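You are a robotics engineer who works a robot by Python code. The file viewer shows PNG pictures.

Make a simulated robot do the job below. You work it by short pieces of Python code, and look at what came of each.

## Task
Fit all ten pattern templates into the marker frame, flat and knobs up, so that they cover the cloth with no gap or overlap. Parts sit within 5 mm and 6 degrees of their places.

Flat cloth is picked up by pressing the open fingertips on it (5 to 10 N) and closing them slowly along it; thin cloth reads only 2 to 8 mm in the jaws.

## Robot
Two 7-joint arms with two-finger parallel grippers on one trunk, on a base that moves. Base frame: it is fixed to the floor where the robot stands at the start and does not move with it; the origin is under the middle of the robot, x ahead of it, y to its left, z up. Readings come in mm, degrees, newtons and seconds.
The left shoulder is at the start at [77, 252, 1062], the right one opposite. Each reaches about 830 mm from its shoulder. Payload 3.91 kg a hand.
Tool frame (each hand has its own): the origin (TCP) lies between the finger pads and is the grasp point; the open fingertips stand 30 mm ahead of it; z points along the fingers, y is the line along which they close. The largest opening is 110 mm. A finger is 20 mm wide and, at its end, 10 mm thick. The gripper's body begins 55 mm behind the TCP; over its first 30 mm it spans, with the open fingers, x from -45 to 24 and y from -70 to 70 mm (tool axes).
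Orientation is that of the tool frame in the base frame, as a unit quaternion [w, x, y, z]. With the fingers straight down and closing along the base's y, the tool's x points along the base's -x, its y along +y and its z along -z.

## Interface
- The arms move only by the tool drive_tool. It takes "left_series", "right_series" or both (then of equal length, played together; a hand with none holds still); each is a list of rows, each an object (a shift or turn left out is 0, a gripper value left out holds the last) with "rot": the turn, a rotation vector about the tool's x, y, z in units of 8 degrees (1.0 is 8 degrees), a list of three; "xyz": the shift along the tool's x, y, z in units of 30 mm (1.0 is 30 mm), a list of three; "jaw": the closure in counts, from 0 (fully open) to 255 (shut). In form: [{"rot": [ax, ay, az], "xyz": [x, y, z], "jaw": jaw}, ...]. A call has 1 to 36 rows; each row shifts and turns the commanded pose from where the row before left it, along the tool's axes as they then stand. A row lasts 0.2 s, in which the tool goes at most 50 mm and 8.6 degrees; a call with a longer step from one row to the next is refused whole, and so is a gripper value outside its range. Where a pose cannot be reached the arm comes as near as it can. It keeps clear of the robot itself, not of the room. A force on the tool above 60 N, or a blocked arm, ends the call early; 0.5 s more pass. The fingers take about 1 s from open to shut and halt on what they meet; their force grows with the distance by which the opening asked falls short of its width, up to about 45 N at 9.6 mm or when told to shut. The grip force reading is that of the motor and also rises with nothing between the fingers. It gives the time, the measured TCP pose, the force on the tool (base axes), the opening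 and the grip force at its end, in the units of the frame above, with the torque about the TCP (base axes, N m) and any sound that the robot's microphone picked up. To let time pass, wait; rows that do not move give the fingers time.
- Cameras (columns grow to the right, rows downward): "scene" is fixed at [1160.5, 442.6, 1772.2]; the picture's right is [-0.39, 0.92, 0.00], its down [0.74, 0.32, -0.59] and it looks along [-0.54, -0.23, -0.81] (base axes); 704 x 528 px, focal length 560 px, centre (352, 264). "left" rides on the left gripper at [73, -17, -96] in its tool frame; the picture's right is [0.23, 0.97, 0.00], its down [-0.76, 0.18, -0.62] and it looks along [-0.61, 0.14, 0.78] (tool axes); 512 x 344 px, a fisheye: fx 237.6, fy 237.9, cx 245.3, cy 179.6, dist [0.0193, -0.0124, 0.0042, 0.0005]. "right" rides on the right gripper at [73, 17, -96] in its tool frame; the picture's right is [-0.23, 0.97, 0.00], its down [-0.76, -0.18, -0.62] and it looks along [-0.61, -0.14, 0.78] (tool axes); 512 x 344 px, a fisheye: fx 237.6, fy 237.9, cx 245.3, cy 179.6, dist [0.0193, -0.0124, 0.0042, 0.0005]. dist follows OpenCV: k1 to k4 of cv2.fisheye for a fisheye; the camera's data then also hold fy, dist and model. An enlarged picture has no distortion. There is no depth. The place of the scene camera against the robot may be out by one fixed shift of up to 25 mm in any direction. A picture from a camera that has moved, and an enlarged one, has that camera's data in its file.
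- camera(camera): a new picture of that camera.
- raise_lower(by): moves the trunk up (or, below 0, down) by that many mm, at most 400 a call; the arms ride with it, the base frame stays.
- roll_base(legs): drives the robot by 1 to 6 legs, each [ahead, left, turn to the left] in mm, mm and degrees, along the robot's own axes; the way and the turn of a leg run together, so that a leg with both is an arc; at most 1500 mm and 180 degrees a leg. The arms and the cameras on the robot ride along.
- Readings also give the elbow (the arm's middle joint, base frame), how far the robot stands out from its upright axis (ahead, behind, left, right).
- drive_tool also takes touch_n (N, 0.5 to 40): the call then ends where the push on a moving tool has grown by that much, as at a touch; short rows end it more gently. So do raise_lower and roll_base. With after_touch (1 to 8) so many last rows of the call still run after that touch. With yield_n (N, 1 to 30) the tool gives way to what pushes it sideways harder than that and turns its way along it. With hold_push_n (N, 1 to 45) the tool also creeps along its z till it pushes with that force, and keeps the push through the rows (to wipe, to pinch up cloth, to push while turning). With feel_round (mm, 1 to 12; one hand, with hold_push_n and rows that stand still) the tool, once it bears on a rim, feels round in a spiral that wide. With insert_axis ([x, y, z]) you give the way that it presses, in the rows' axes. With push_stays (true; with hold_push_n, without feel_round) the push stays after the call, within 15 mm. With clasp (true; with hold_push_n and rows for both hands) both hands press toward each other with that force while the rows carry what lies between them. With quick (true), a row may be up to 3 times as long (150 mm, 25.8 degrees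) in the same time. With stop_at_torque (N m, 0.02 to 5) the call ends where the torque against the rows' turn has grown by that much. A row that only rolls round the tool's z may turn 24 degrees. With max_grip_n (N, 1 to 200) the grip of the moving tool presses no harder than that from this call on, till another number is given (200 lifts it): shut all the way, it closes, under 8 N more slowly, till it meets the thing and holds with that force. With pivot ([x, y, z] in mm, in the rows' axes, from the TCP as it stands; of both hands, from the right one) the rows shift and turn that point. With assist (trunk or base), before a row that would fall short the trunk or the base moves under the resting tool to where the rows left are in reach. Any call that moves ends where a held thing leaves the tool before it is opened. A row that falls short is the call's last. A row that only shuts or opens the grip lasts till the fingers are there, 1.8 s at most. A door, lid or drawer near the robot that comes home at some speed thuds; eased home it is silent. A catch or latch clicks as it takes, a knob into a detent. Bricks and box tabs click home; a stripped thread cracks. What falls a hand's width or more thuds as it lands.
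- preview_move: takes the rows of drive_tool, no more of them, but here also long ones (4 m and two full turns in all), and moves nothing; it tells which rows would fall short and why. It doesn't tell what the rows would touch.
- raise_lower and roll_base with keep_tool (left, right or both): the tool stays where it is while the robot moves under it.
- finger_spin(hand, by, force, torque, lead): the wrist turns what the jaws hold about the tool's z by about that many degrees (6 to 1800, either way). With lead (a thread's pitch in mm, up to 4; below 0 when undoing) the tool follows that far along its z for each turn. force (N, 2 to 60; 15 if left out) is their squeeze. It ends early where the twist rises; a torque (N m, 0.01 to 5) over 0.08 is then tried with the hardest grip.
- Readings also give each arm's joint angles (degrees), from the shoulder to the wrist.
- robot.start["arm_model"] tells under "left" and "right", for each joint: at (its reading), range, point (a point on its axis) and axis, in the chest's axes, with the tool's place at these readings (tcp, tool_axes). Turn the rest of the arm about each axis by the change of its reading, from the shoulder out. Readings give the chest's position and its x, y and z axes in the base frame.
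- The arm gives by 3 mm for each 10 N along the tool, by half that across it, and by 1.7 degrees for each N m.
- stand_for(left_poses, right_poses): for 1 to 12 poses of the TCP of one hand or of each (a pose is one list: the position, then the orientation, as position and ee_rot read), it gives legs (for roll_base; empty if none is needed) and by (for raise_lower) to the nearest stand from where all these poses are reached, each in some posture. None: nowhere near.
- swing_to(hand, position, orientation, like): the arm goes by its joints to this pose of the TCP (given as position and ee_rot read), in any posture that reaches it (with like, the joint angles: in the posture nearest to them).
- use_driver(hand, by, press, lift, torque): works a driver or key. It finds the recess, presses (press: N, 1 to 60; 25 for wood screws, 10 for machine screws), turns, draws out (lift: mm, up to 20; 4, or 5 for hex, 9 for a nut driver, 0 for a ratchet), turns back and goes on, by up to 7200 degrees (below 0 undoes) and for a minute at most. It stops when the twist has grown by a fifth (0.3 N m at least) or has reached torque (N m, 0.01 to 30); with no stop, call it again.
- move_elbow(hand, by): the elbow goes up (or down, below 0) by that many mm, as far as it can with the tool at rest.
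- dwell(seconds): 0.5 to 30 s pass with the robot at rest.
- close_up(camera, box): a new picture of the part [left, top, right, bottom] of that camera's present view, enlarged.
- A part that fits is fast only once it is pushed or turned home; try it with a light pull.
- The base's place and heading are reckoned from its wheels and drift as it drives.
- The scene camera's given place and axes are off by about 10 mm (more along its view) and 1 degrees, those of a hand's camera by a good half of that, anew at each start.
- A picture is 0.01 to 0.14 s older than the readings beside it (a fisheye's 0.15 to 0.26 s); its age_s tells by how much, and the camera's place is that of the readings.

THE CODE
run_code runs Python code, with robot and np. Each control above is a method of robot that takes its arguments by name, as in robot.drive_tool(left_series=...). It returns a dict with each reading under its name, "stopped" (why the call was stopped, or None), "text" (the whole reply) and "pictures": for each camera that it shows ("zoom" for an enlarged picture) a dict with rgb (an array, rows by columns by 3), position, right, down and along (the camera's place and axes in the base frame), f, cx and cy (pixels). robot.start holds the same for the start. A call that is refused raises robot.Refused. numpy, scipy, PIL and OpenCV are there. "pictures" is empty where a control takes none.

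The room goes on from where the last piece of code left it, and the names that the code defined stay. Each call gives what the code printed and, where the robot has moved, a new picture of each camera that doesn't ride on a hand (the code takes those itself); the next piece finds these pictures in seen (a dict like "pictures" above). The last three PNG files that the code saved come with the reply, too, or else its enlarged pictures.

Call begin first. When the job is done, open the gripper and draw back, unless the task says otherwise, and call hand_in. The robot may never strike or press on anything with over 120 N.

Request:
begin()

```text
The code runs in /workdir/runs/start0.
t: 0.0
left_position: [363.5, 435.7, 1146.0]
left_ee_rot: [0.001, 0.0, 1.0, 0.0]
left_wrist_force: [0.2, 0.2, -0.1]
left_ft_torque: [0.02, 0.01, 0.03]
left_finger_gap: 110.1
left_grasp_force: 0.0
left_joint angles: [37.6, 120.1, 21.3, 104.9, 127.3, -104.9, 24.4]
left_elbow: [88.9, 536.0, 1241.2]
right_position: [364.3, 33.5, 1119.9]
right_ee_rot: [0.003, 0.0, 1.0, 0.0]
right_wrist_force: [-0.2, 0.1, -0.2]
right_ft_torque: [-0.01, 0.02, -0.02]
right_finger_gap: 109.8
right_grasp_force: 0.0
right_joint angles: [138.6, 2.6, -62.4, 95.9, 110.9, -115.2, 102.1]
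right_elbow: [396.2, -240.8, 1170.5]
trunk travel left (down, up): [-325.0, 189.0]
robot x, y, heading: [-0.7, 4.2, -0.0]
stands out: [460.0, 311.0, 613.0, 320.0]
chest position: [58.4, 0.6, 1073.1]
chest axes: [[0.8457, 0.0, -0.5337], [0.0, 1.0, 0.0], [0.5337, 0.0, 0.8457]]
at 0 s; pictures: scene
```

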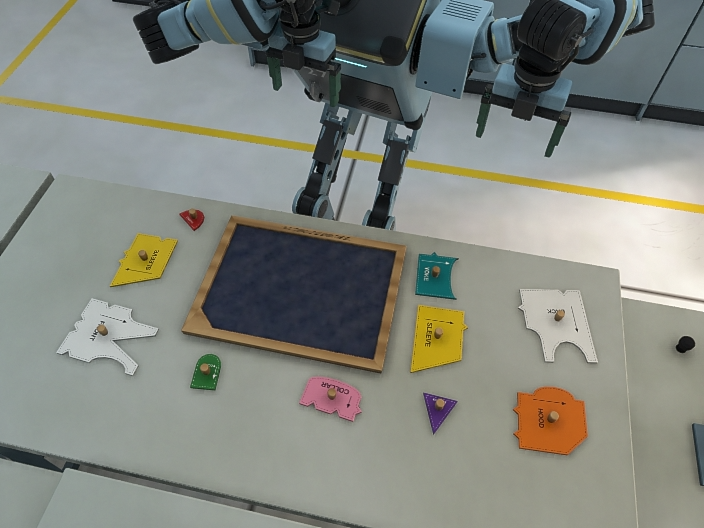

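```python
print(robot.start.keys())
for k,v in robot.start.items():
    if k!='pictures' and k!='text': print(k,v)
print({k:v for k,v in robot.start['pictures']['scene'].items() if k!='rgb'})
import time,os
from PIL import Image
r=robot.close_up(camera='scene',box=[160,190,430,392])
print(r['text'])
print({k:(v if k!='rgb' else v.shape) for k,v in r['pictures']['zoom'].items()})
Image.fromarray(r['pictures']['zoom']['rgb']).save('a.png')
r=robot.close_up(camera='scene',box=[30,190,300,392])
Image.fromarray(r['pictures']['zoom']['rgb']).save('b.png')
r=robot.close_up(camera='scene',box=[340,240,630,470])
Image.fromarray(r['pictures']['zoom']['rgb']).save('c.png')
```

```text
dict_keys(['stopped', 'text', 't', 'left_position', 'left_ee_rot', 'left_wrist_force', 'left_ft_torque', 'left_finger_gap', 'left_grasp_force', 'left_joint angles', 'left_elbow', 'right_position', 'right_ee_rot', 'right_wrist_force', 'right_ft_torque', 'right_finger_gap', 'right_grasp_force', 'right_joint angles', 'right_elbow', 'trunk travel left (down, up)', 'robot x, y, heading', 'stands out', 'chest position', 'chest axes', 'pictures', 'arm_model'])
stopped None
t 0.0
left_position [363.5, 435.7, 1146.0]
left_ee_rot [0.001, 0.0, 1.0, 0.0]
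left_wrist_force [0.2, 0.2, -0.1]
left_ft_torque [0.02, 0.01, 0.03]
left_finger_gap 110.1
left_grasp_force 0.0
left_joint angles [37.6, 120.1, 21.3, 104.9, 127.3, -104.9, 24.4]
left_elbow [88.9, 536.0, 1241.2]
right_position [364.3, 33.5, 1119.9]
right_ee_rot [0.003, 0.0, 1.0, 0.0]
right_wrist_force [-0.2, 0.1, -0.2]
right_ft_torque [-0.01, 0.02, -0.02]
right_finger_gap 109.8
right_grasp_force 0.0
right_joint angles [138.6, 2.6, -62.4, 95.9, 110.9, -115.2, 102.1]
right_elbow [396.2, -240.8, 1170.5]
trunk travel left (down, up) [-325.0, 189.0]
robot x, y, heading [-0.7, 4.2, -0.0]
stands out [460.0, 311.0, 613.0, 320.0]
chest position [58.4, 0.6, 1073.1]
chest axes [[0.8457, 0.0, -0.5337], [0.0, 1.0, 0.0], [0.5337, 0.0, 0.8457]]
arm_model {'left': {'at': [37.62, 120.07, 21.32, 104.94, 127.25, -104.93, 24.39], 'range': [[-66.0, 170.0], [-23.0, 147.0], [-147.0, 147.0], [2.0, 144.0], [-164.0, 164.0], [-115.0, 115.0], [-172.0, 172.0]], 'point': [[20.0, 182.0, 0.0], [20.0, 252.0, 0.0], [-10.5, 338.4, 39.6], [-65.4, 534.5, 156.6], [-10.5, 519.0, 242.1], [116.1, 435.6, 385.8], [145.5, 435.6, 339.3]], 'axis': [[0.0, -1.0, 0.0], [0.7921, 0.0, 0.6104], [0.3059, -0.8654, -0.3969], [0.7801, 0.4668, -0.4165], [-0.6061, 0.3992, -0.6879], [-0.349, -0.9107, -0.2209], [-0.5345, -0.0002, 0.8452]], 'slides': [False, False, False, False, False, False, False], 'tcp': [217.7, 435.6, 225.2], 'tool_axes': [[-0.8452, 0.0, -0.5345], [-0.0001, 1.0, 0.0002], [0.5345, 0.0002, -0.8452]]}, 'right': {'at': [138.63, 2.55, -62.38, 95.86, 110.86, -115.17, 102.07], 'range': [[-66.0, 170.0], [-23.0, 147.0], [-147.0, 147.0], [2.0, 144.0], [-164.0, 164.0], [-115.0, 115.0], [-172.0, 172.0]], 'point': [[20.0, -182.0, 0.0], [20.0, -252.0, 0.0], [85.9, -256.4, 74.9], [230.1, -240.3, 259.6], [210.7, -151.9, 308.3],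 [129.7, 33.0, 362.2], [159.3, 33.0, 315.8]], 'axis': [[0.0, -1.0, 0.0], [0.7505, 0.0, -0.6609], [0.6602, -0.0445, 0.7497], [-0.6786, -0.4632, 0.5701], [-0.3876, 0.8851, 0.2577], [0.8247, 0.208, 0.526], [0.5376, 0.0005, -0.8432]], 'slides': [False, False, False, False, False, False, False], 'tcp': [231.9, 33.1, 202.0], 'tool_axes': [[-0.8432, 0.0012, -0.5376], [0.0008, 1.0, 0.0011], [0.5376, 0.0005, -0.8432]]}}
{'position': array([1160.5,  442.6, 1772.2]), 'right': array([-0.3943,  0.919 ,  0.    ]), 'down': array([ 0.7436,  0.3191, -0.5876]), 'along': array([-0.54  , -0.2317, -0.8091]), 'f': 560.4, 'cx': 352.0, 'cy': 264.0, 'age_s': 0.056}
2.61 times; it has an f, cx and cy of its own
{'position': array([1160.5,  442.6, 1772.2]), 'right': array([-0.3943,  0.919 ,  0.    ]), 'down': array([ 0.7436,  0.3191, -0.5876]), 'along': array([-0.54  , -0.2317, -0.8091]), 'f': 1461.3, 'cx': 500.6, 'cy': 193.6, 'age_s': 0.056, 'rgb': (528, 704, 3)}
at 0 s; pictures: a.png, b.png, c.png
```

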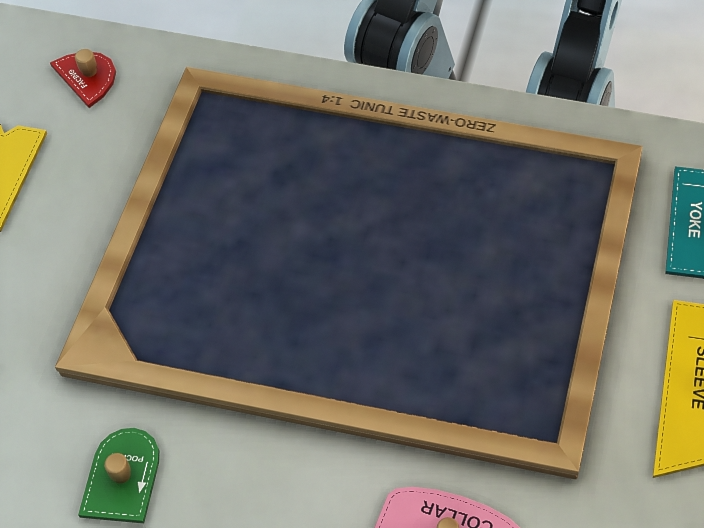

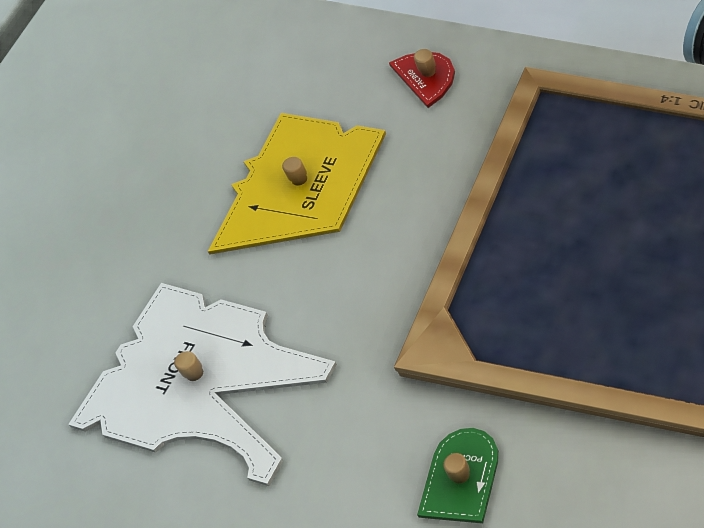

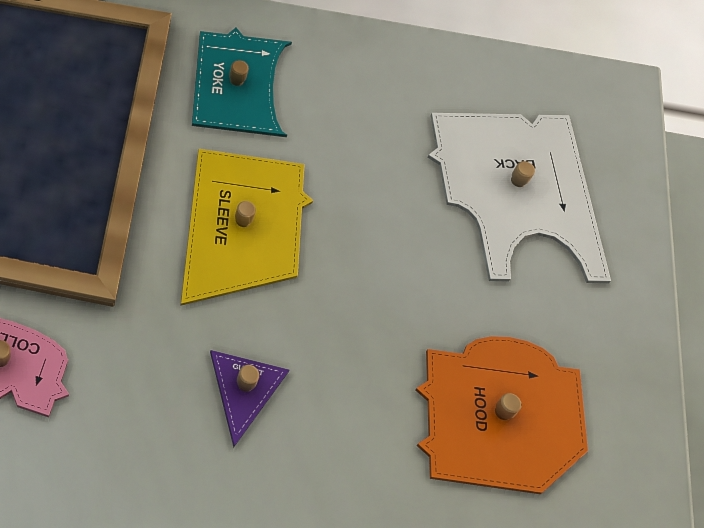

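```python
import cv2,pickle
from scipy.spatial.transform import Rotation as Rot
def save(rgb,n): Image.fromarray(rgb).save(n)
L0=robot.camera(camera='left'); R0=robot.camera(camera='right')
print(L0['text']); 
for r in (L0,R0):
    for k,p in r['pictures'].items(): print(k,{a:b for a,b in p.items() if a!='rgb'})
save(L0['pictures']['left']['rgb'],'a.png');save(R0['pictures']['right']['rgb'],'b.png')
tiles0=[]
for y in range(160,470,70):
    for x in range(30,600,95):
        p=robot.close_up(camera='scene',box=[x,y,x+117,y+88])['pictures']['zoom']; tiles0.append(p)
pickle.dump(tiles0,open('tiles0.pkl','wb'))
print(len(tiles0),tiles0[0]['f'],os.getcwd())
```

```text
taken
left {'position': array([ 291.2,  418.9, 1242.7]), 'right': array([-2.261e-01,  9.742e-01,  1.000e-04]), 'down': array([0.7623, 0.1769, 0.6226]), 'along': array([ 0.6065,  0.1409, -0.7825]), 'f': 237.6, 'cx': 245.3, 'cy': 179.6, 'fy': 237.9, 'dist': array([ 0.0193, -0.0124,  0.0042,  0.0005]), 'model': 'fisheye', 'age_s': 0.186}
right {'position': array([ 291.1,   47.7, 1214.9]), 'right': array([0.229 , 0.9735, 0.0029]), 'down': array([ 0.7578, -0.1801,  0.6271]), 'along': array([ 0.6109, -0.1414, -0.779 ]), 'f': 237.6, 'cx': 245.3, 'cy': 179.6, 'fy': 237.9, 'dist': array([ 0.0193, -0.0124,  0.0042,  0.0005]), 'model': 'fisheye', 'age_s': 0.214}
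30 3362.6 /workdir/runs/start0
at 0 s; pictures: a.png, b.png
```

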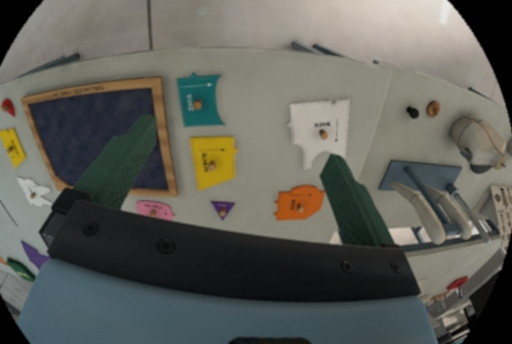

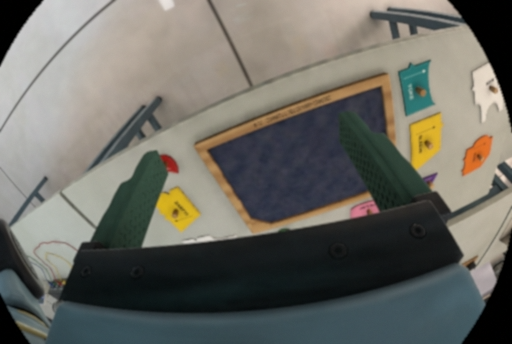

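```python
open('h.py','w').write('''
import numpy as np, cv2
from PIL import Image
from scipy.spatial.transform import Rotation as Rot
def save(rgb,n): Image.fromarray(rgb).save(n)
def axes(p): return np.array([p['right'],p['down'],p['along']],float)
def proj(p,X):
    X=np.asarray(X,float); c=(X-p['position'])@axes(p).T
    if p.get('model')=='fisheye':
        r=np.hypot(c[...,0],c[...,1])+1e-9; th=np.arctan2(r,c[...,2]); k=p['dist']
        td=th*(1+k[0]*th**2+k[1]*th**4+k[2]*th**6+k[3]*th**8)
        return np.stack([p['f']*td*c[...,0]/r+p['cx'],p['fy']*td*c[...,1]/r+p['cy']],-1)
    return np.stack([p['f']*c[...,0]/c[...,2]+p['cx'],p.get('fy',p['f'])*c[...,1]/c[...,2]+p['cy']],-1)
def ray(p,uv):
    uv=np.asarray(uv,float); x=(uv[...,0]-p['cx'])/p['f']; y=(uv[...,1]-p['cy'])/p.get('fy',p['f'])
    if p.get('model')=='fisheye':
        td=np.hypot(x,y)+1e-12; th=td.copy(); k=p['dist']
        for _ in range(20): th=td/(1+k[0]*th**2+k[1]*th**4+k[2]*th**6+k[3]*th**8)
        c=np.stack([np.sin(th)*x/td,np.sin(th)*y/td,np.cos(th)],-1)
    else:
        c=np.stack([x,y,np.ones_like(x)],-1); c/=np.linalg.norm(c,axis=-1,keepdims=True)
    return c@axes(p)
def onz(p,uv,z):
    d=ray(p,uv); t=(z-p['position'][2])/d[...,2]
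    return p['position']+d*t[...,None]
def tri(obs):
    A=np.zeros((3,3));b=np.zeros(3)
    for p,uv in obs:
        d=ray(p,uv);M=np.eye(3)-np.outer(d,d);A+=M;b+=M@p['position']
    X=np.linalg.solve(A,b)
    return X,[float(np.linalg.norm(np.cross(X-p['position'],ray(p,uv)))) for p,uv in obs]
def ortho(p,z,xr,yr,s,interp=cv2.INTER_CUBIC):
    # top view as the robot sees it: up=+x, left=+y ; pixel (c,r): x=xr[1]-r/s, y=yr[1]-c/s
    xs=xr[1]-np.arange(int((xr[1]-xr[0])*s))/s; ys=yr[1]-np.arange(int((yr[1]-yr[0])*s))/s
    X=np.stack(list(np.meshgrid(xs,ys,indexing='ij'))+[np.full((len(xs),len(ys)),float(z))],-1)
    uv=proj(p,X).astype(np.float32)
    h,w=p['rgb'].shape[:2]
    m=np.minimum(np.minimum(uv[...,0],w-1-uv[...,0]),np.minimum(uv[...,1],h-1-uv[...,1]))
    return cv2.remap(p['rgb'],uv[...,0],uv[...,1],interp),m
''')
exec(open('h.py').read())
S0=robot.start['pictures']['scene'];l=L0['pictures']['left'];r=R0['pictures']['right']
for o in ([(S0,(406,246)),(l,(160,77)),(r,(388,74))],[(S0,(231,216)),(l,(22,98)),(r,(195,145))],[(S0,(382,371)),(l,(177,195))],[(S0,(520,290)),(l,(290,103))],[(S0,(411,372)),(l,(198,190))]):
    print(tri(o),tri(o[1:]) if len(o)>2 else '')
```

```text
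(array([425.03349484, 276.13592392, 815.26456212]), [20.36743342161162, 10.701549401948915, 11.27121054136037]) (array([421.7783699 , 287.53142542, 816.48724356]), [0.17620812023543606, 0.1718271887795956])
(array([ 504.42972459, -119.6336819 ,  804.9828695 ]), [17.93575899474351, 4.924822182535254, 13.711353158556442]) (array([ 497.72953771, -102.17374407,  812.98821686]), [0.15908185563168153, 0.16148845832969197])
(array([721.2083096 , 326.78759412, 804.04295745]), [11.851391509646342, 11.85223604972297]) 
(array([429.61188268, 525.55391729, 799.17246899]), [15.167917511445179, 15.168567719284361]) 
(array([697.37818937, 377.81836837, 796.88815126]), [12.846157794356275, 12.847004179695622])
at 0 s; pictures: none, as the robot has not moved
```

```python
def mosaic(tiles,z,xr,yr,s):
    acc=0;W=0
    for p in tiles:
        im,m=ortho(p,z,xr,yr,s); w=np.clip(m-2,0,40)[...,None]; acc=acc+im*w; W=W+w
    return (acc/np.maximum(W,1e-6)).astype(np.uint8)
M=mosaic(tiles0,805,(380,920),(-420,760),1.2); save(M,'a.png'); print(M.shape)
```

```text
(648, 1416, 3)
at 0 s; pictures: a.png
```

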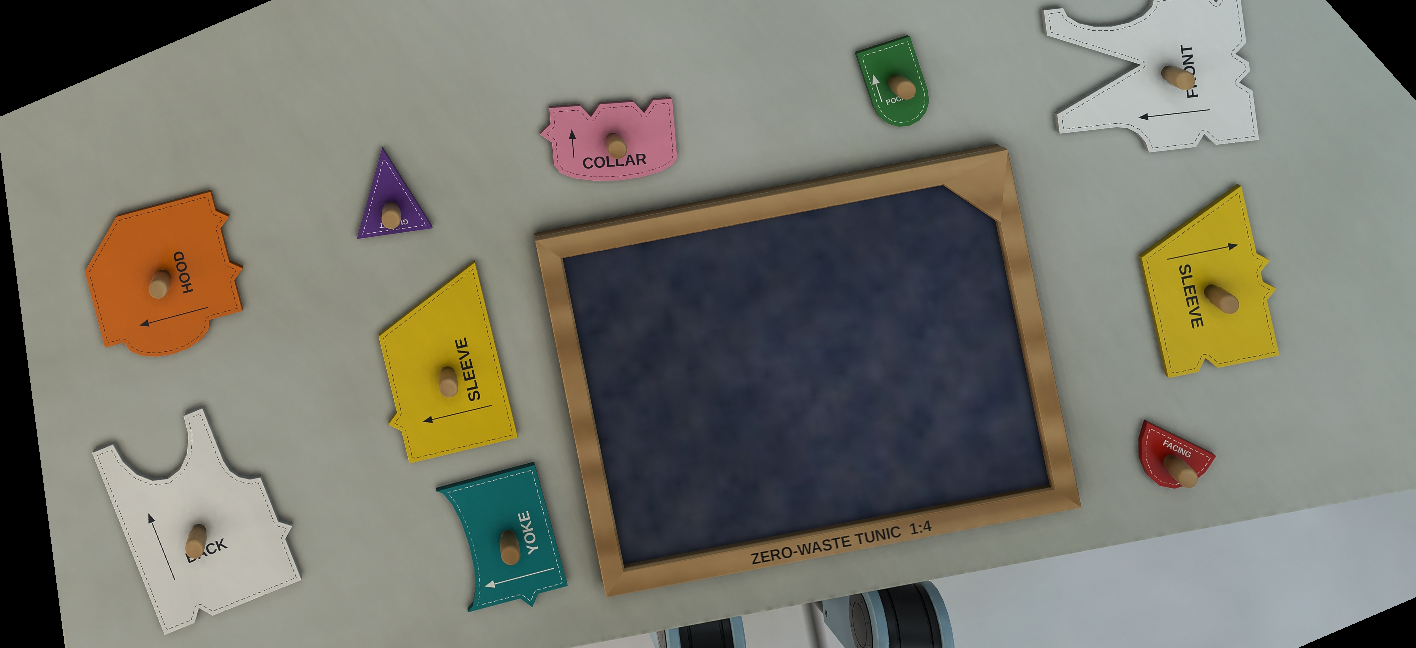

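```python
XR=(370,990);YR=(-400,740);SS=3
M=mosaic(tiles0,805,XR,YR,SS); save(M,'M.png'); print(M.shape)
save(M[450:1860,100:1500],'a.png'); save(M[0:1500,2000:3400],'b.png'); save(M[350:1800,1200:2750],'c.png')
```

```text
(1860, 3420, 3)
at 0 s; pictures: a.png, b.png, c.png
```

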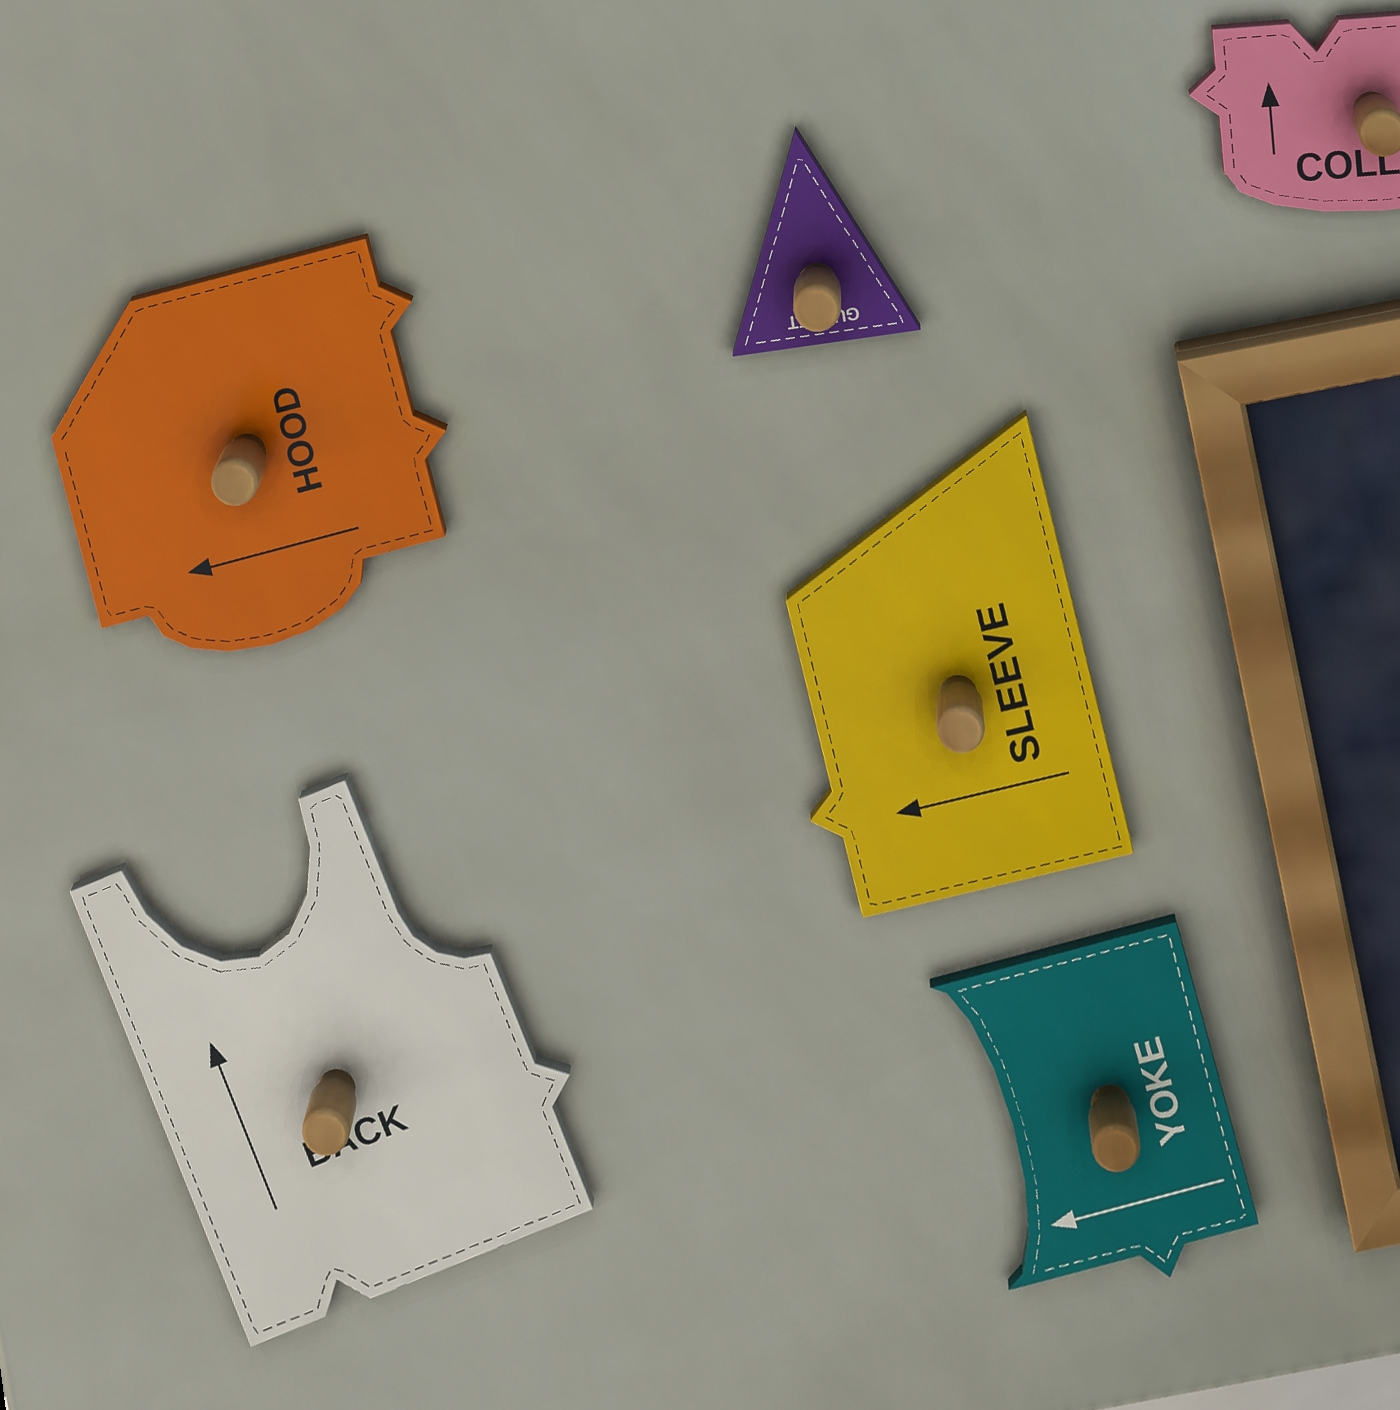

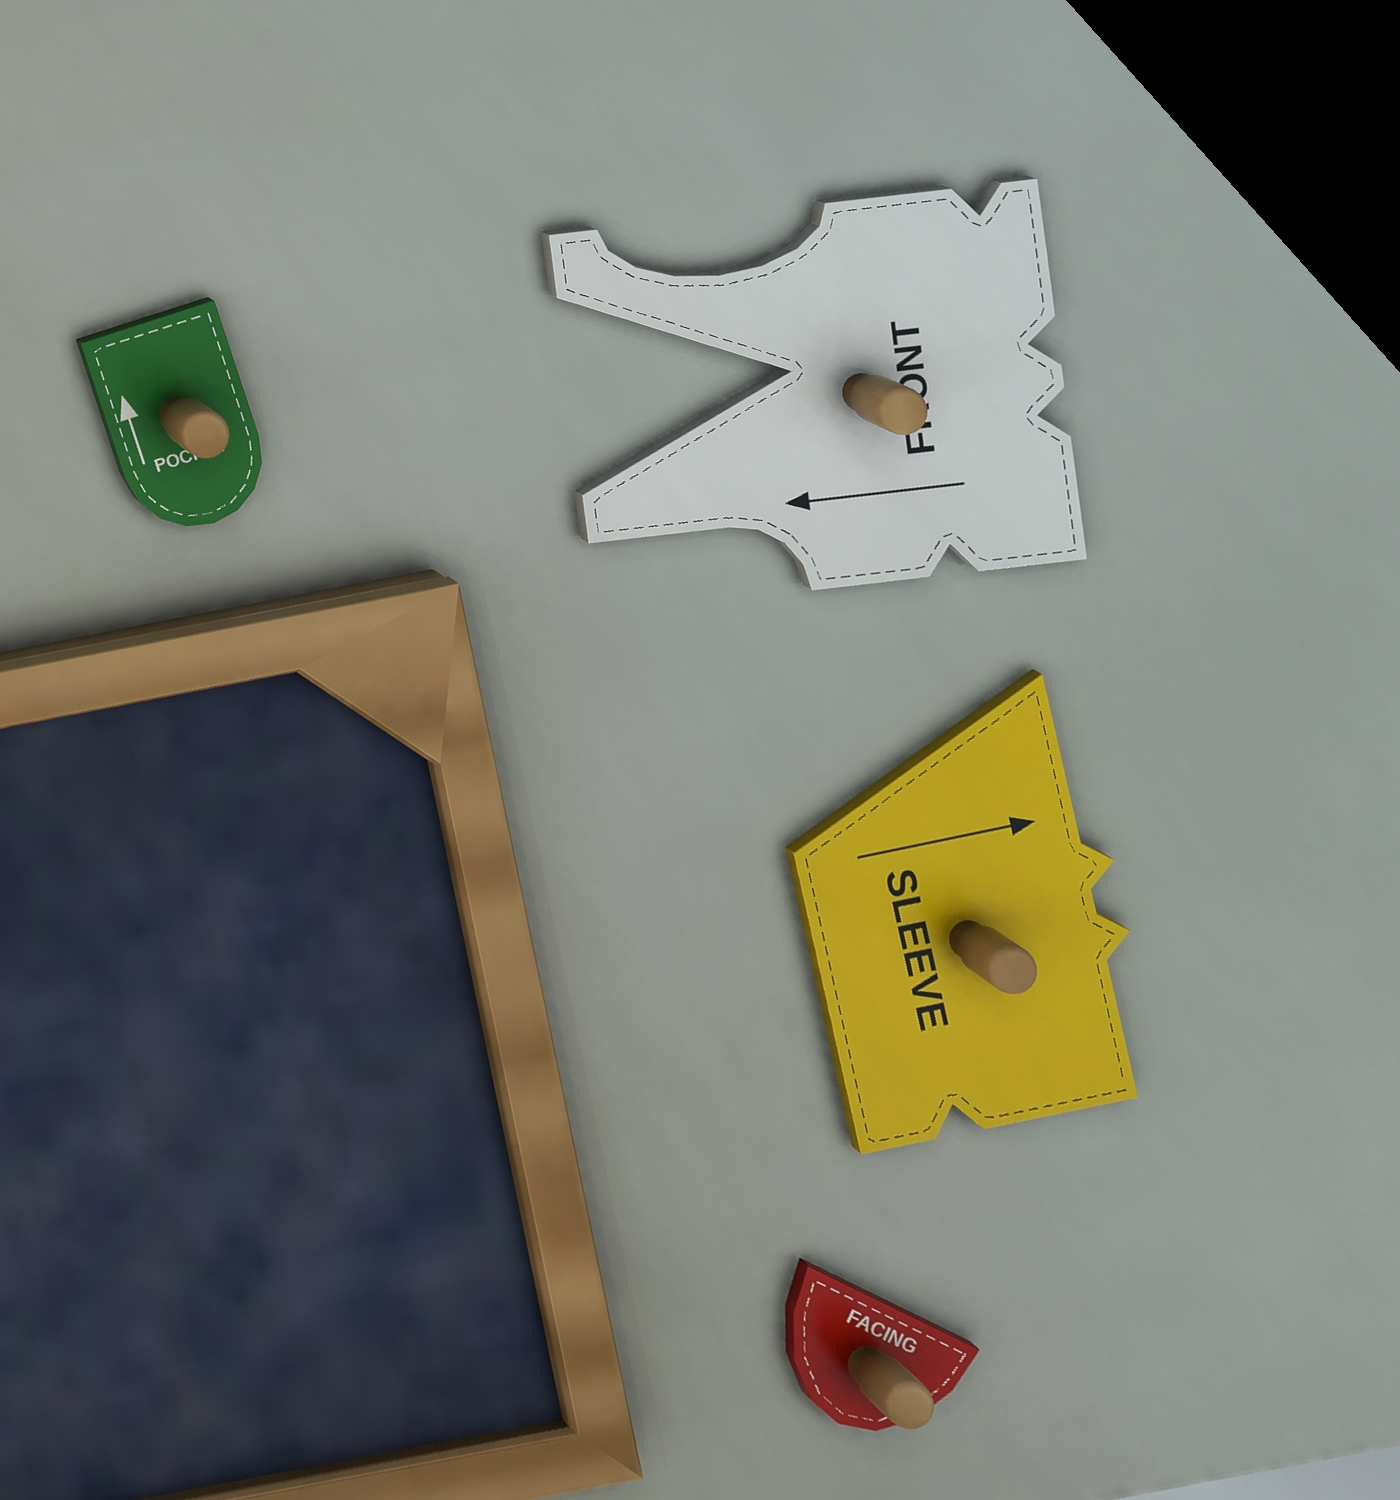

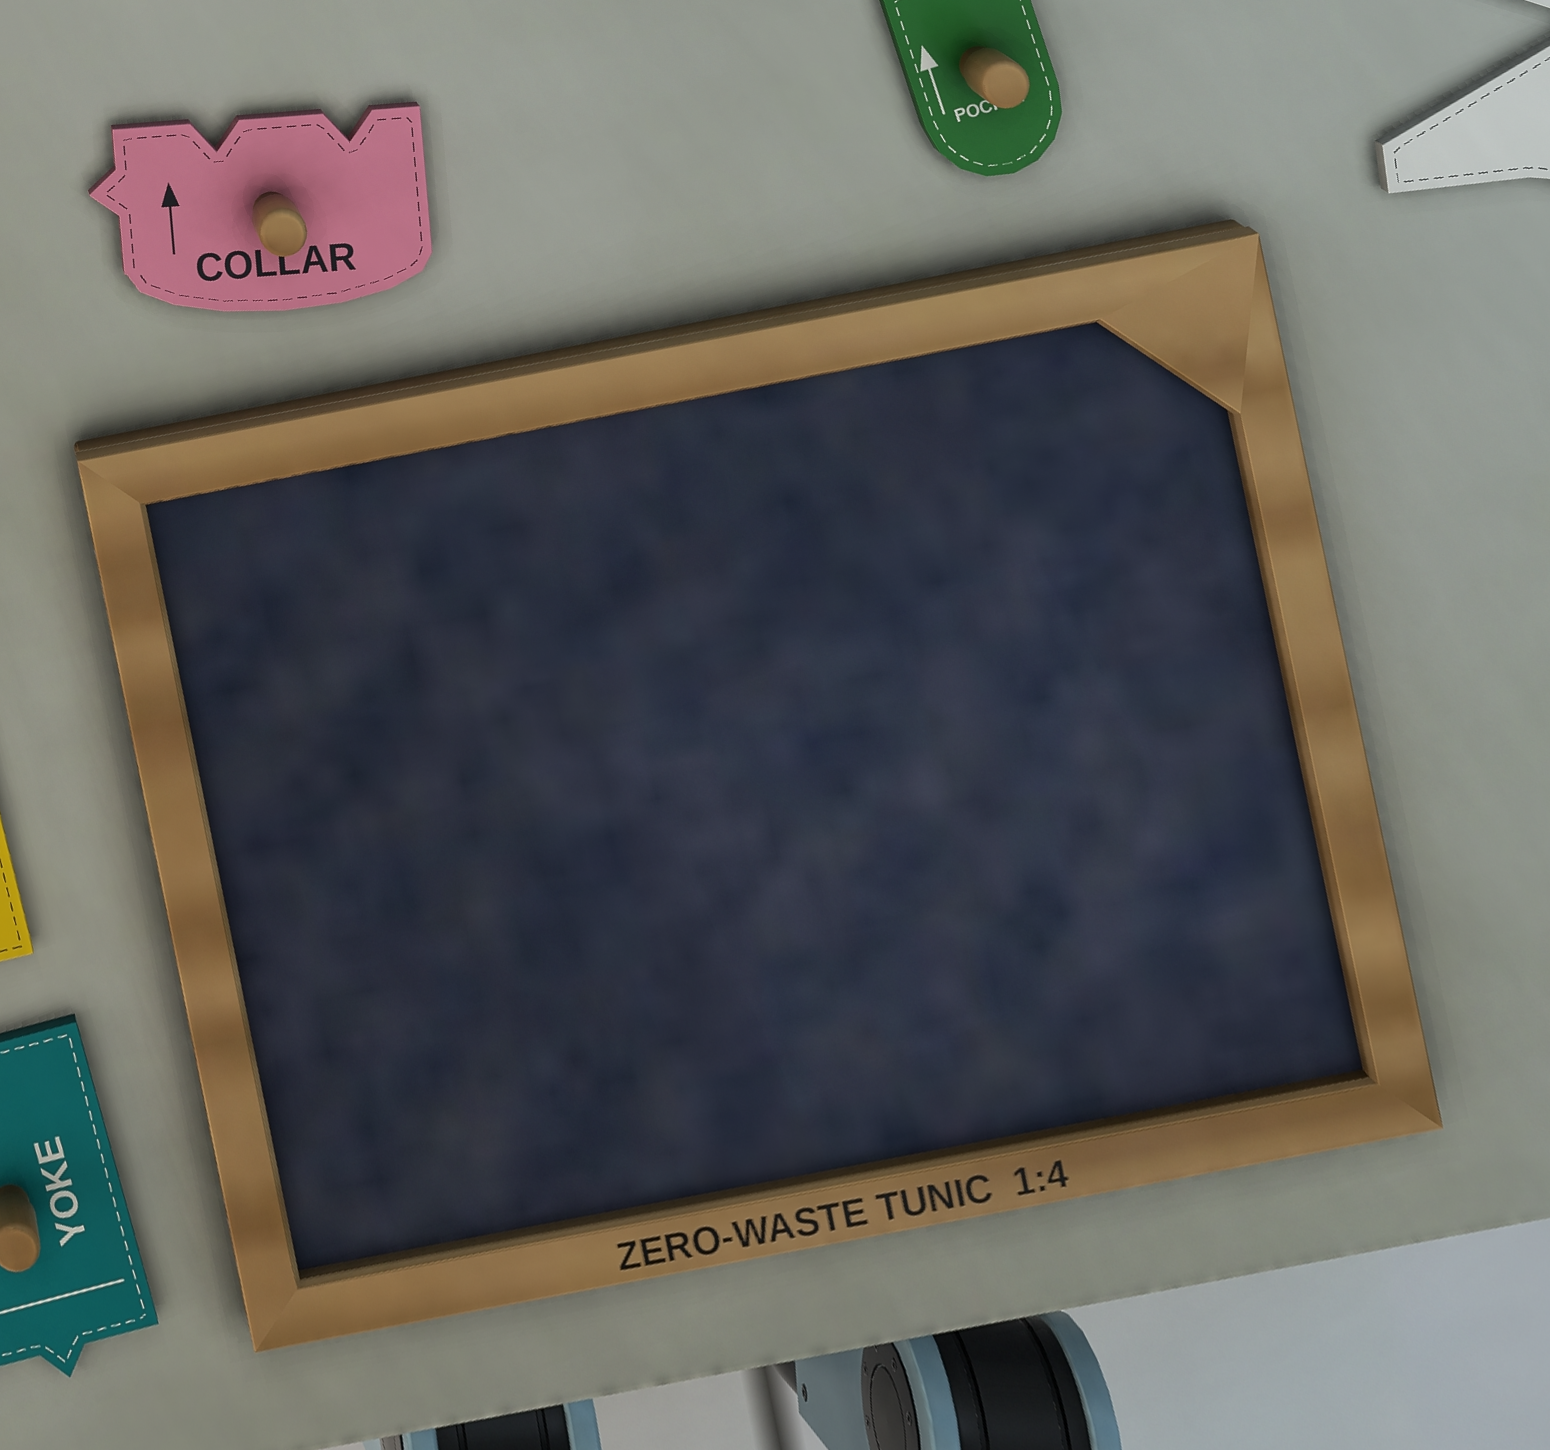

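```python
def Rdown(yaw,tilt=0):
    # yaw about base z from the standard down pose
    return Rot.from_euler('z',yaw,degrees=True)*Rot.from_quat([0,1,0,0])
def q(R):
    x,y,z,w=R.as_quat(); return [float(w),float(x),float(y),float(z)]
def Rq(qq): return Rot.from_quat([qq[1],qq[2],qq[3],qq[0]])
def P(x,y,z,yaw): return [x,y,z]+q(Rdown(yaw))
for nm,kw in dict(front=dict(right_poses=[P(860,-190,845,0),P(860,-190,900,0)]),hood=dict(left_poses=[P(690,640,845,45),P(690,640,900,45)]),hoodT=dict(left_poses=[P(700,-20,845,-45),P(700,-20,900,-45)]),back=dict(left_poses=[P(480,610,845,0),P(640,250,845,0)]),sl=dict(left_poses=[P(610,400,845,45),P(500,220,845,-45)]),collar=dict(left_poses=[P(800,260,845,0),P(600,0,845,0)])).items():
    print(nm,robot.stand_for(**kw)['text'])
save(robot.close_up(camera='scene',box=[220,40,500,250])['pictures']['zoom']['rgb'],'a.png')
save(robot.close_up(camera='scene',box=[440,20,620,170])['pictures']['zoom']['rgb'],'b.png')
```

```text
front legs: [[300.0, 0.0, 0.0]]
by: 0.0
hood legs: [[225.0, 75.0, 0.0]]
by: 0.0
hoodT legs: [[150.0, -75.0, 0.0]]
by: 0.0
back legs: [[75.0, 0.0, 0.0]]
by: 0.0
sl legs: [[75.0, 0.0, 0.0]]
by: 0.0
collar legs: [[225.0, 0.0, 0.0]]
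by: 0.0
at 0 s; pictures: scene, a.png, b.png
```

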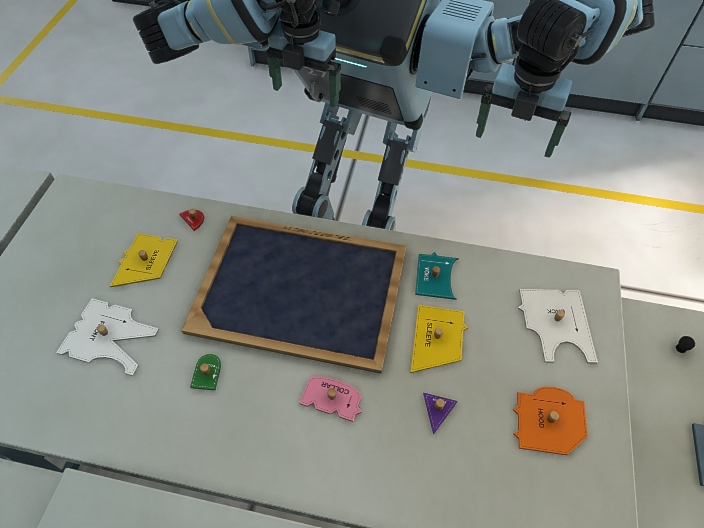

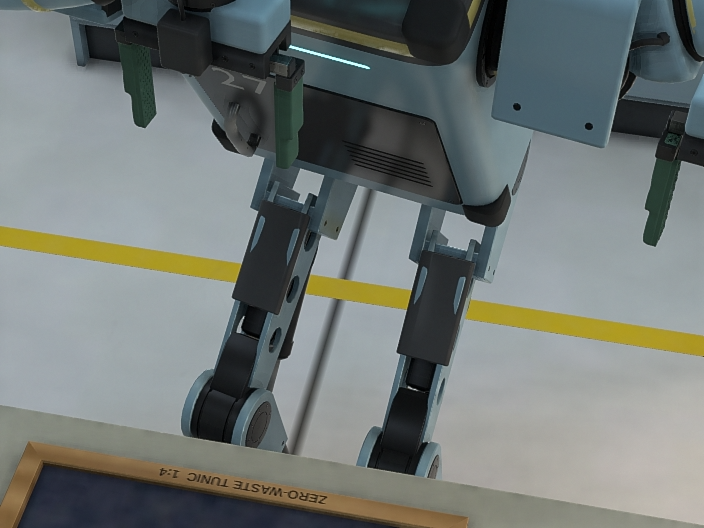

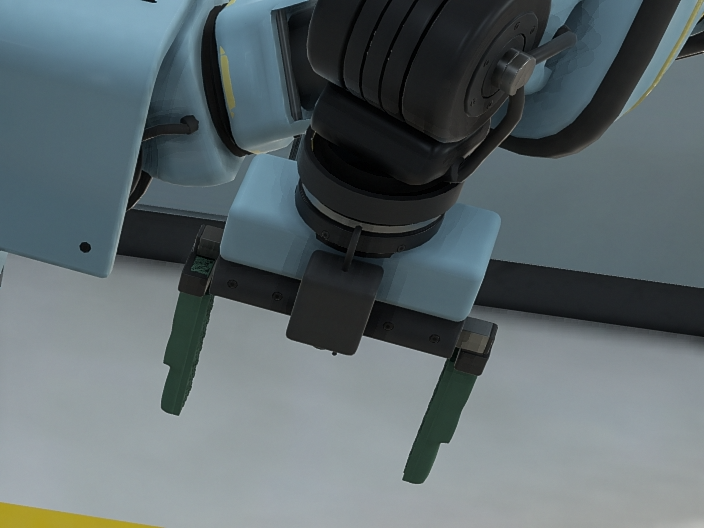

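```python
open('h.py','a').write('''
def Rdown(yaw): return Rot.from_euler('z',yaw,degrees=True)*Rot.from_quat([0,1,0,0])
def q(R):
    x,y,z,w=R.as_quat(); return [float(w),float(x),float(y),float(z)]
def Rq(qq): return Rot.from_quat([qq[1],qq[2],qq[3],qq[0]])
def yawof(R):
    m=R.as_matrix(); return float(np.degrees(np.arctan2(-m[0,1],m[1,1])))
def mkrows(p0,R0,p1,R1,step=35.,rstep=6.,n=None,jaw=None):
    p0=np.array(p0,float);p1=np.array(p1,float)
    rv=(R0.inv()*R1).as_rotvec(); ang=np.degrees(np.linalg.norm(rv))
    if n is None: n=max(1,int(np.ceil(max(np.linalg.norm(p1-p0)/step,ang/rstep))))
    rows=[]
    for i in range(n):
        Ri=R0*Rot.from_rotvec(rv*i/n)
        row=dict(xyz=(Ri.inv().apply((p1-p0)/n)/30).tolist(),rot=(np.degrees(rv)/n/8).tolist())
        if jaw is not None: row['jaw']=jaw
        rows.append(row)
    return rows
''')
exec(open('h.py').read())
Sx=dict(S0); Sx['position']=S0['position']+np.array([0,30,0])
def ony(p,uv,y):
    d=ray(p,uv); return p['position']+d*(y-p['position'][1])/d[1]
for nm,uv,y in [('Lknee',(378,222),90),('Rknee',(310,205),-90),('Lhip',(400,135),90),('pelvisL',(413,126),130),('pelv mid',(374,110),0),('chest',(370,62),0)]:
    print(nm,ony(Sx,uv,y).round())
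Lp=[P(687,656,845,55),P(690,5,845,-38),P(476,625,845,10),P(744,467,845,60),P(705,145,845,-117),P(607,419,845,55),P(471,368,845,55),P(520,-30,845,-38),P(802,281,845,0),P(585,-15,845,0),P(490,220,845,-38)]
Rp=[P(858,-176,845,55),P(851,48,845,10),P(675,265,845,10),P(676,-211,845,-35),P(534,-178,845,0),P(520,90,845,55)]
print(robot.stand_for(left_poses=Lp)['text']);print(robot.stand_for(right_poses=Rp)['text'])
try: print(robot.stand_for(left_poses=Lp,right_poses=Rp)['text'])
except Exception as e: print(e)
```

```text
Lknee [ 57.  90. 398.]
Rknee [169. -90. 514.]
Lhip [-98.  90. 634.]
pelvisL [-88. 130. 690.]
pelv mid [-107.    0.  692.]
chest [-62.   0. 882.]
legs: [[225.0, 0.0, 0.0], [0.0, 0.0, 15.0]]
by: 0.0
legs: [[150.0, 150.0, 0.0], [0.0, 0.0, 15.0]]
by: -100.0
legs: None
by: None
at 0 s; pictures: scene
```

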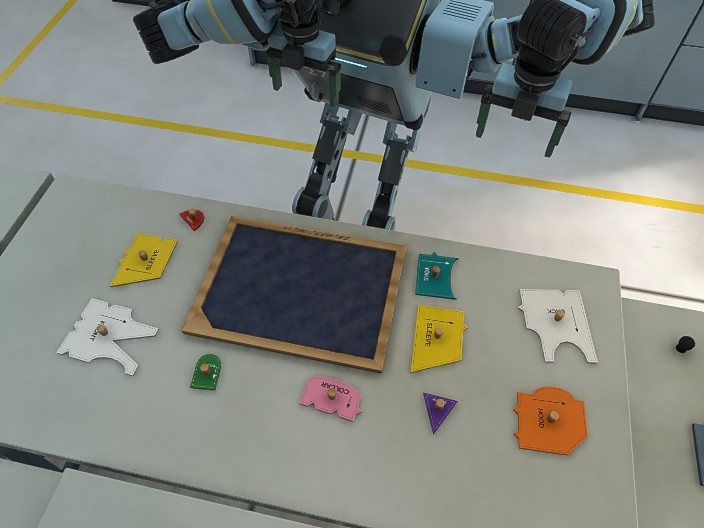

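```python
ST=dict(robot.start); LOG=[]
def upd(r):
    for k,v in r.items():
        if k not in('pictures',): ST[k]=v
    LOG.append({k:v for k,v in r.items() if k not in('pictures',)})
    return r
def pose(h): return np.array(ST[h+'_position'],float),Rq(ST[h+'_ee_rot'])
def brief(h):
    p,R=pose(h); z=R.apply([0,0,1])
    print(h,p,'yaw %.2f'%yawof(R),'tilt',np.degrees(z[:2]).round(2),'F',ST[h+'_wrist_force'],'gap',ST[h+'_finger_gap'],ST[h+'_grasp_force'],'J',ST[h+'_joint angles'],'base',ST['robot x, y, heading'],'stop',ST['stopped'])
def prev(h,p1,R1,p0=None,R0=None):
    a,b=pose(h)
    rows=mkrows(a,b,p1,R1,step=45,rstep=8)
    return robot.preview_move(**{h+'_series':rows})['text']
print(prev('left',[270,435,1000],Rdown(0)))
print(prev('left',[270,435,1000],Rdown(-60)))
```

```text
every row is in reach
every row is in reach
at 0 s; pictures: scene
```

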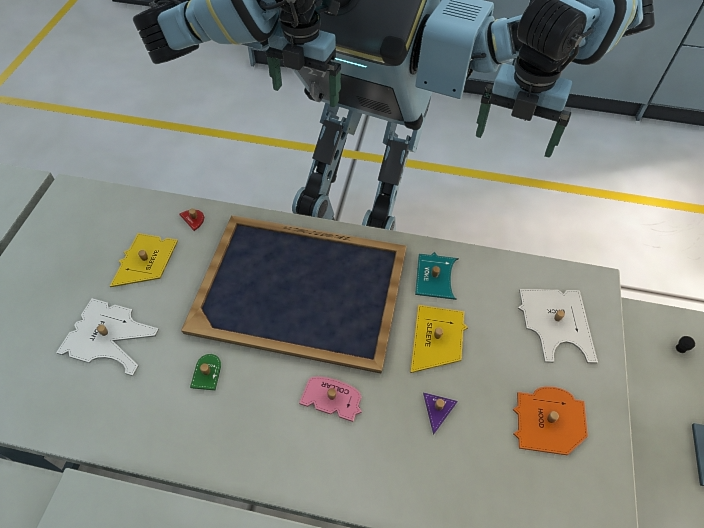

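```python
def move(h,p1,R1=None,step=35.,rstep=6.,jaw=None,n=None,quiet=False,**kw):
    p0,R0=pose(h)
    if R1 is None: R1=R0
    rows=mkrows(p0,R0,p1,R1,step,rstep,n,jaw)
    for i in range(0,len(rows),36):
        r=upd(robot.drive_tool(**{h+'_series':rows[i:i+36]},**kw))
        if r['stopped']: break
    if not quiet: brief(h)
    return r
r=move('left',[270,435,960],Rdown(0)); print(r['text']); print(r['pictures'].keys())
a=robot.camera(camera='left')['pictures']['left']
r=move('left',[270,435,960],Rdown(-70))
b=robot.camera(camera='left')['pictures']['left']
save(cv2.resize(np.vstack([a['rgb'],b['rgb']]),None,fx=2,fy=2,interpolation=cv2.INTER_CUBIC),'a.png')
```

```text
left [268.  435.  961.8] yaw -0.00 tilt [0.11 0.  ] F [0.2, 0.3, 0.8] gap 110.1 0.1 J [79.9, 119.5, -39.3, 139.4, 111.7, -82.9, 27.5] base [-0.7, 4.2, -0.0] stop None
t: 1.7
left_position: [268.0, 435.0, 961.8]
left_ee_rot: [0.001, 0.0, 1.0, 0.0]
left_wrist_force: [0.2, 0.3, 0.8]
left_ft_torque: [-0.01, -0.01, 0.01]
left_finger_gap: 110.1
left_grasp_force: 0.1
left_joint angles: [79.9, 119.5, -39.3, 139.4, 111.7, -82.9, 27.5]
left_elbow: [-17.9, 552.0, 1176.5]
right_position: [364.3, 33.4, 1119.9]
right_ee_rot: [0.003, 0.0, 1.0, 0.0]
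right_wrist_force: [-0.5, 0.4, -0.4]
right_ft_torque: [-0.02, 0.02, -0.01]
right_finger_gap: 109.8
right_grasp_force: 0.0
right_joint angles: [138.7, 2.5, -62.3, 95.8, 110.9, -115.2, 102.1]
right_elbow: [392.7, -240.4, 1169.3]
left joints allow a turn about the tool's z of: [200.0, -160.0]
trunk travel left (down, up): [-325.0, 189.0]
robot x, y, heading: [-0.7, 4.2, -0.0]
stands out: [460.0, 312.0, 629.0, 320.0]
chest position: [60.0, 0.0, 1073.2]
chest axes: [[0.8454, 0.0, -0.5342], [0.0, 1.0, 0.0], [0.5342, 0.0, 0.8454]]
dict_keys([])
left [271.7 435.  958.9] yaw -70.21 tilt [-0.35  0.1 ] F [-0.2, -0.3, 0.0] gap 110.1 0.1 J [86.9, 114.2, -43.8, 139.0, 109.0, -88.4, -39.9] base [-0.7, 4.2, -0.0] stop None
at 5 s; pictures: scene, a.png
```

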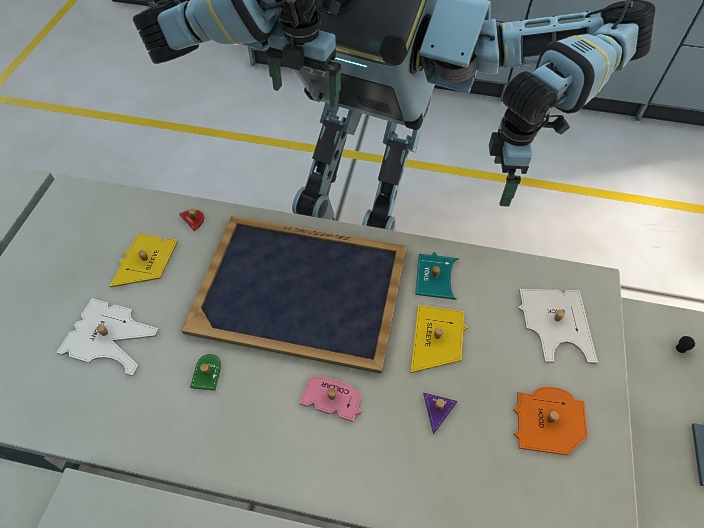

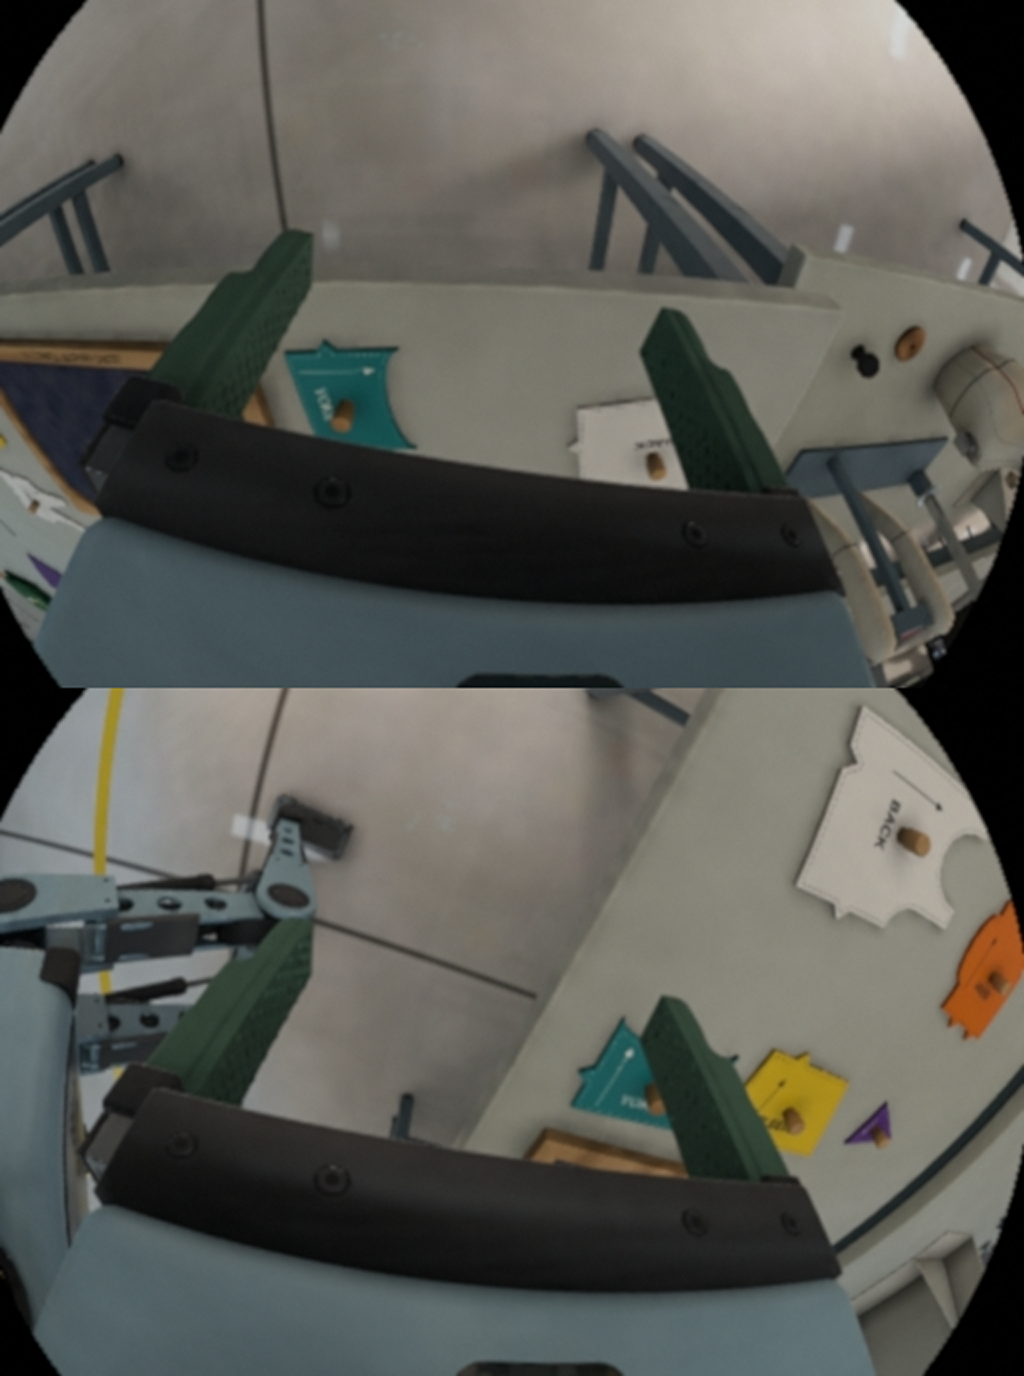

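```python
from scipy.optimize import least_squares
AM=robot.start['arm_model']
def fk(h,j):
    m=AM[h]; p=np.array(m['tcp'],float); R=np.array(m['tool_axes'],float).T; el=np.array(m['point'][3],float)
    for i in range(6,-1,-1):
        a=np.array(m['axis'][i]);a=a/np.linalg.norm(a);o=np.array(m['point'][i]);Q=cv2.Rodrigues(a*np.radians(j[i]-m['at'][i]))[0]
        p=o+Q@(p-o);R=Q@R
        if i<3: el=o+Q@(el-o)
    return p,R,el
C=np.array(ST['chest position']);CA=np.array(ST['chest axes']).T
p,R,el=fk('left',ST['left_joint angles']);print(C+CA@p,ST['left_position'],C+CA@el,ST['left_elbow'])
for h in('left',):
    pt=np.array(AM[h]['point']); print(np.linalg.norm(np.diff(pt,axis=0),axis=1),np.linalg.norm(pt[5]-AM[h]['tcp']),np.linalg.norm(pt[5]-pt[3]),np.linalg.norm(pt[3]-pt[1]))
print(prev('left',[380,330,1020],Rdown(0))); print(prev('right',[380,-300,1020],Rdown(0)))
move('left',[380,330,1020],Rdown(0)); move('right',[380,-300,1020],Rdown(0));print(ST['text'])
```

```text
[273.50327103 434.42885207 958.85824551] [271.7, 435.0, 958.9] [  -5.80889363  564.12345656 1148.81511739] [-5.2, 563.1, 1146.8]
[ 70.          99.81668197 234.85787191 102.78380223 208.8846811
  55.01463442] 190.03925910190242 308.6358695939278 334.1002394491809
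every row is in reach
every row is in reach
left [ 381.7  330.  1020.7] yaw 0.46 tilt [-0.23 -0.  ] F [-0.8, -0.6, 0.3] gap 110.1 0.0 J [116.5, 68.9, -55.2, 125.8, 107.0, -115.1, 60.5] base [-0.7, 4.2, -0.0] stop None
right [ 378.  -301.1 1019. ] yaw -0.11 tilt [-0.23  0.11] F [0.2, -0.8, 0.1] gap 109.8 0.2 J [134.9, 67.6, -75.6, 127.2, 110.8, -107.5, 63.5] base [-0.7, 4.2, -0.0] stop None
t: 10.0
left_position: [381.6, 330.0, 1020.6]
left_ee_rot: [-0.001, -0.002, 1.0, 0.0]
left_wrist_force: [0.4, -0.3, -0.2]
left_ft_torque: [0.03, 0.0, 0.0]
left_finger_gap: 110.1
left_grasp_force: 0.0
left_joint angles: [118.4, 69.2, -56.8, 125.7, 107.6, -114.7, 60.2]
left_elbow: [219.0, 553.7, 1069.2]
right_position: [378.0, -301.1, 1019.0]
right_ee_rot: [-0.002, 0.001, 1.0, 0.001]
right_wrist_force: [0.2, -0.8, 0.1]
right_ft_torque: [-0.03, -0.04, 0.0]
right_finger_gap: 109.8
right_grasp_force: 0.2
right_joint angles: [134.9, 67.6, -75.6, 127.2, 110.8, -107.5, 63.5]
right_elbow: [222.9, -551.8, 1106.7]
right joints allow a turn about the tool's z of: [110.0, -230.0]
trunk travel left (down, up): [-325.0, 189.0]
robot x, y, heading: [-0.7, 4.2, -0.0]
stands out: [432.0, 311.0, 629.0, 619.0]
chest position: [59.1, 0.8, 1076.0]
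chest axes: [[0.8476, 0.0001, -0.5307], [-0.0001, 1.0, 0.0], [0.5307, 0.0, 0.8476]]
at 10 s; pictures: scene
```

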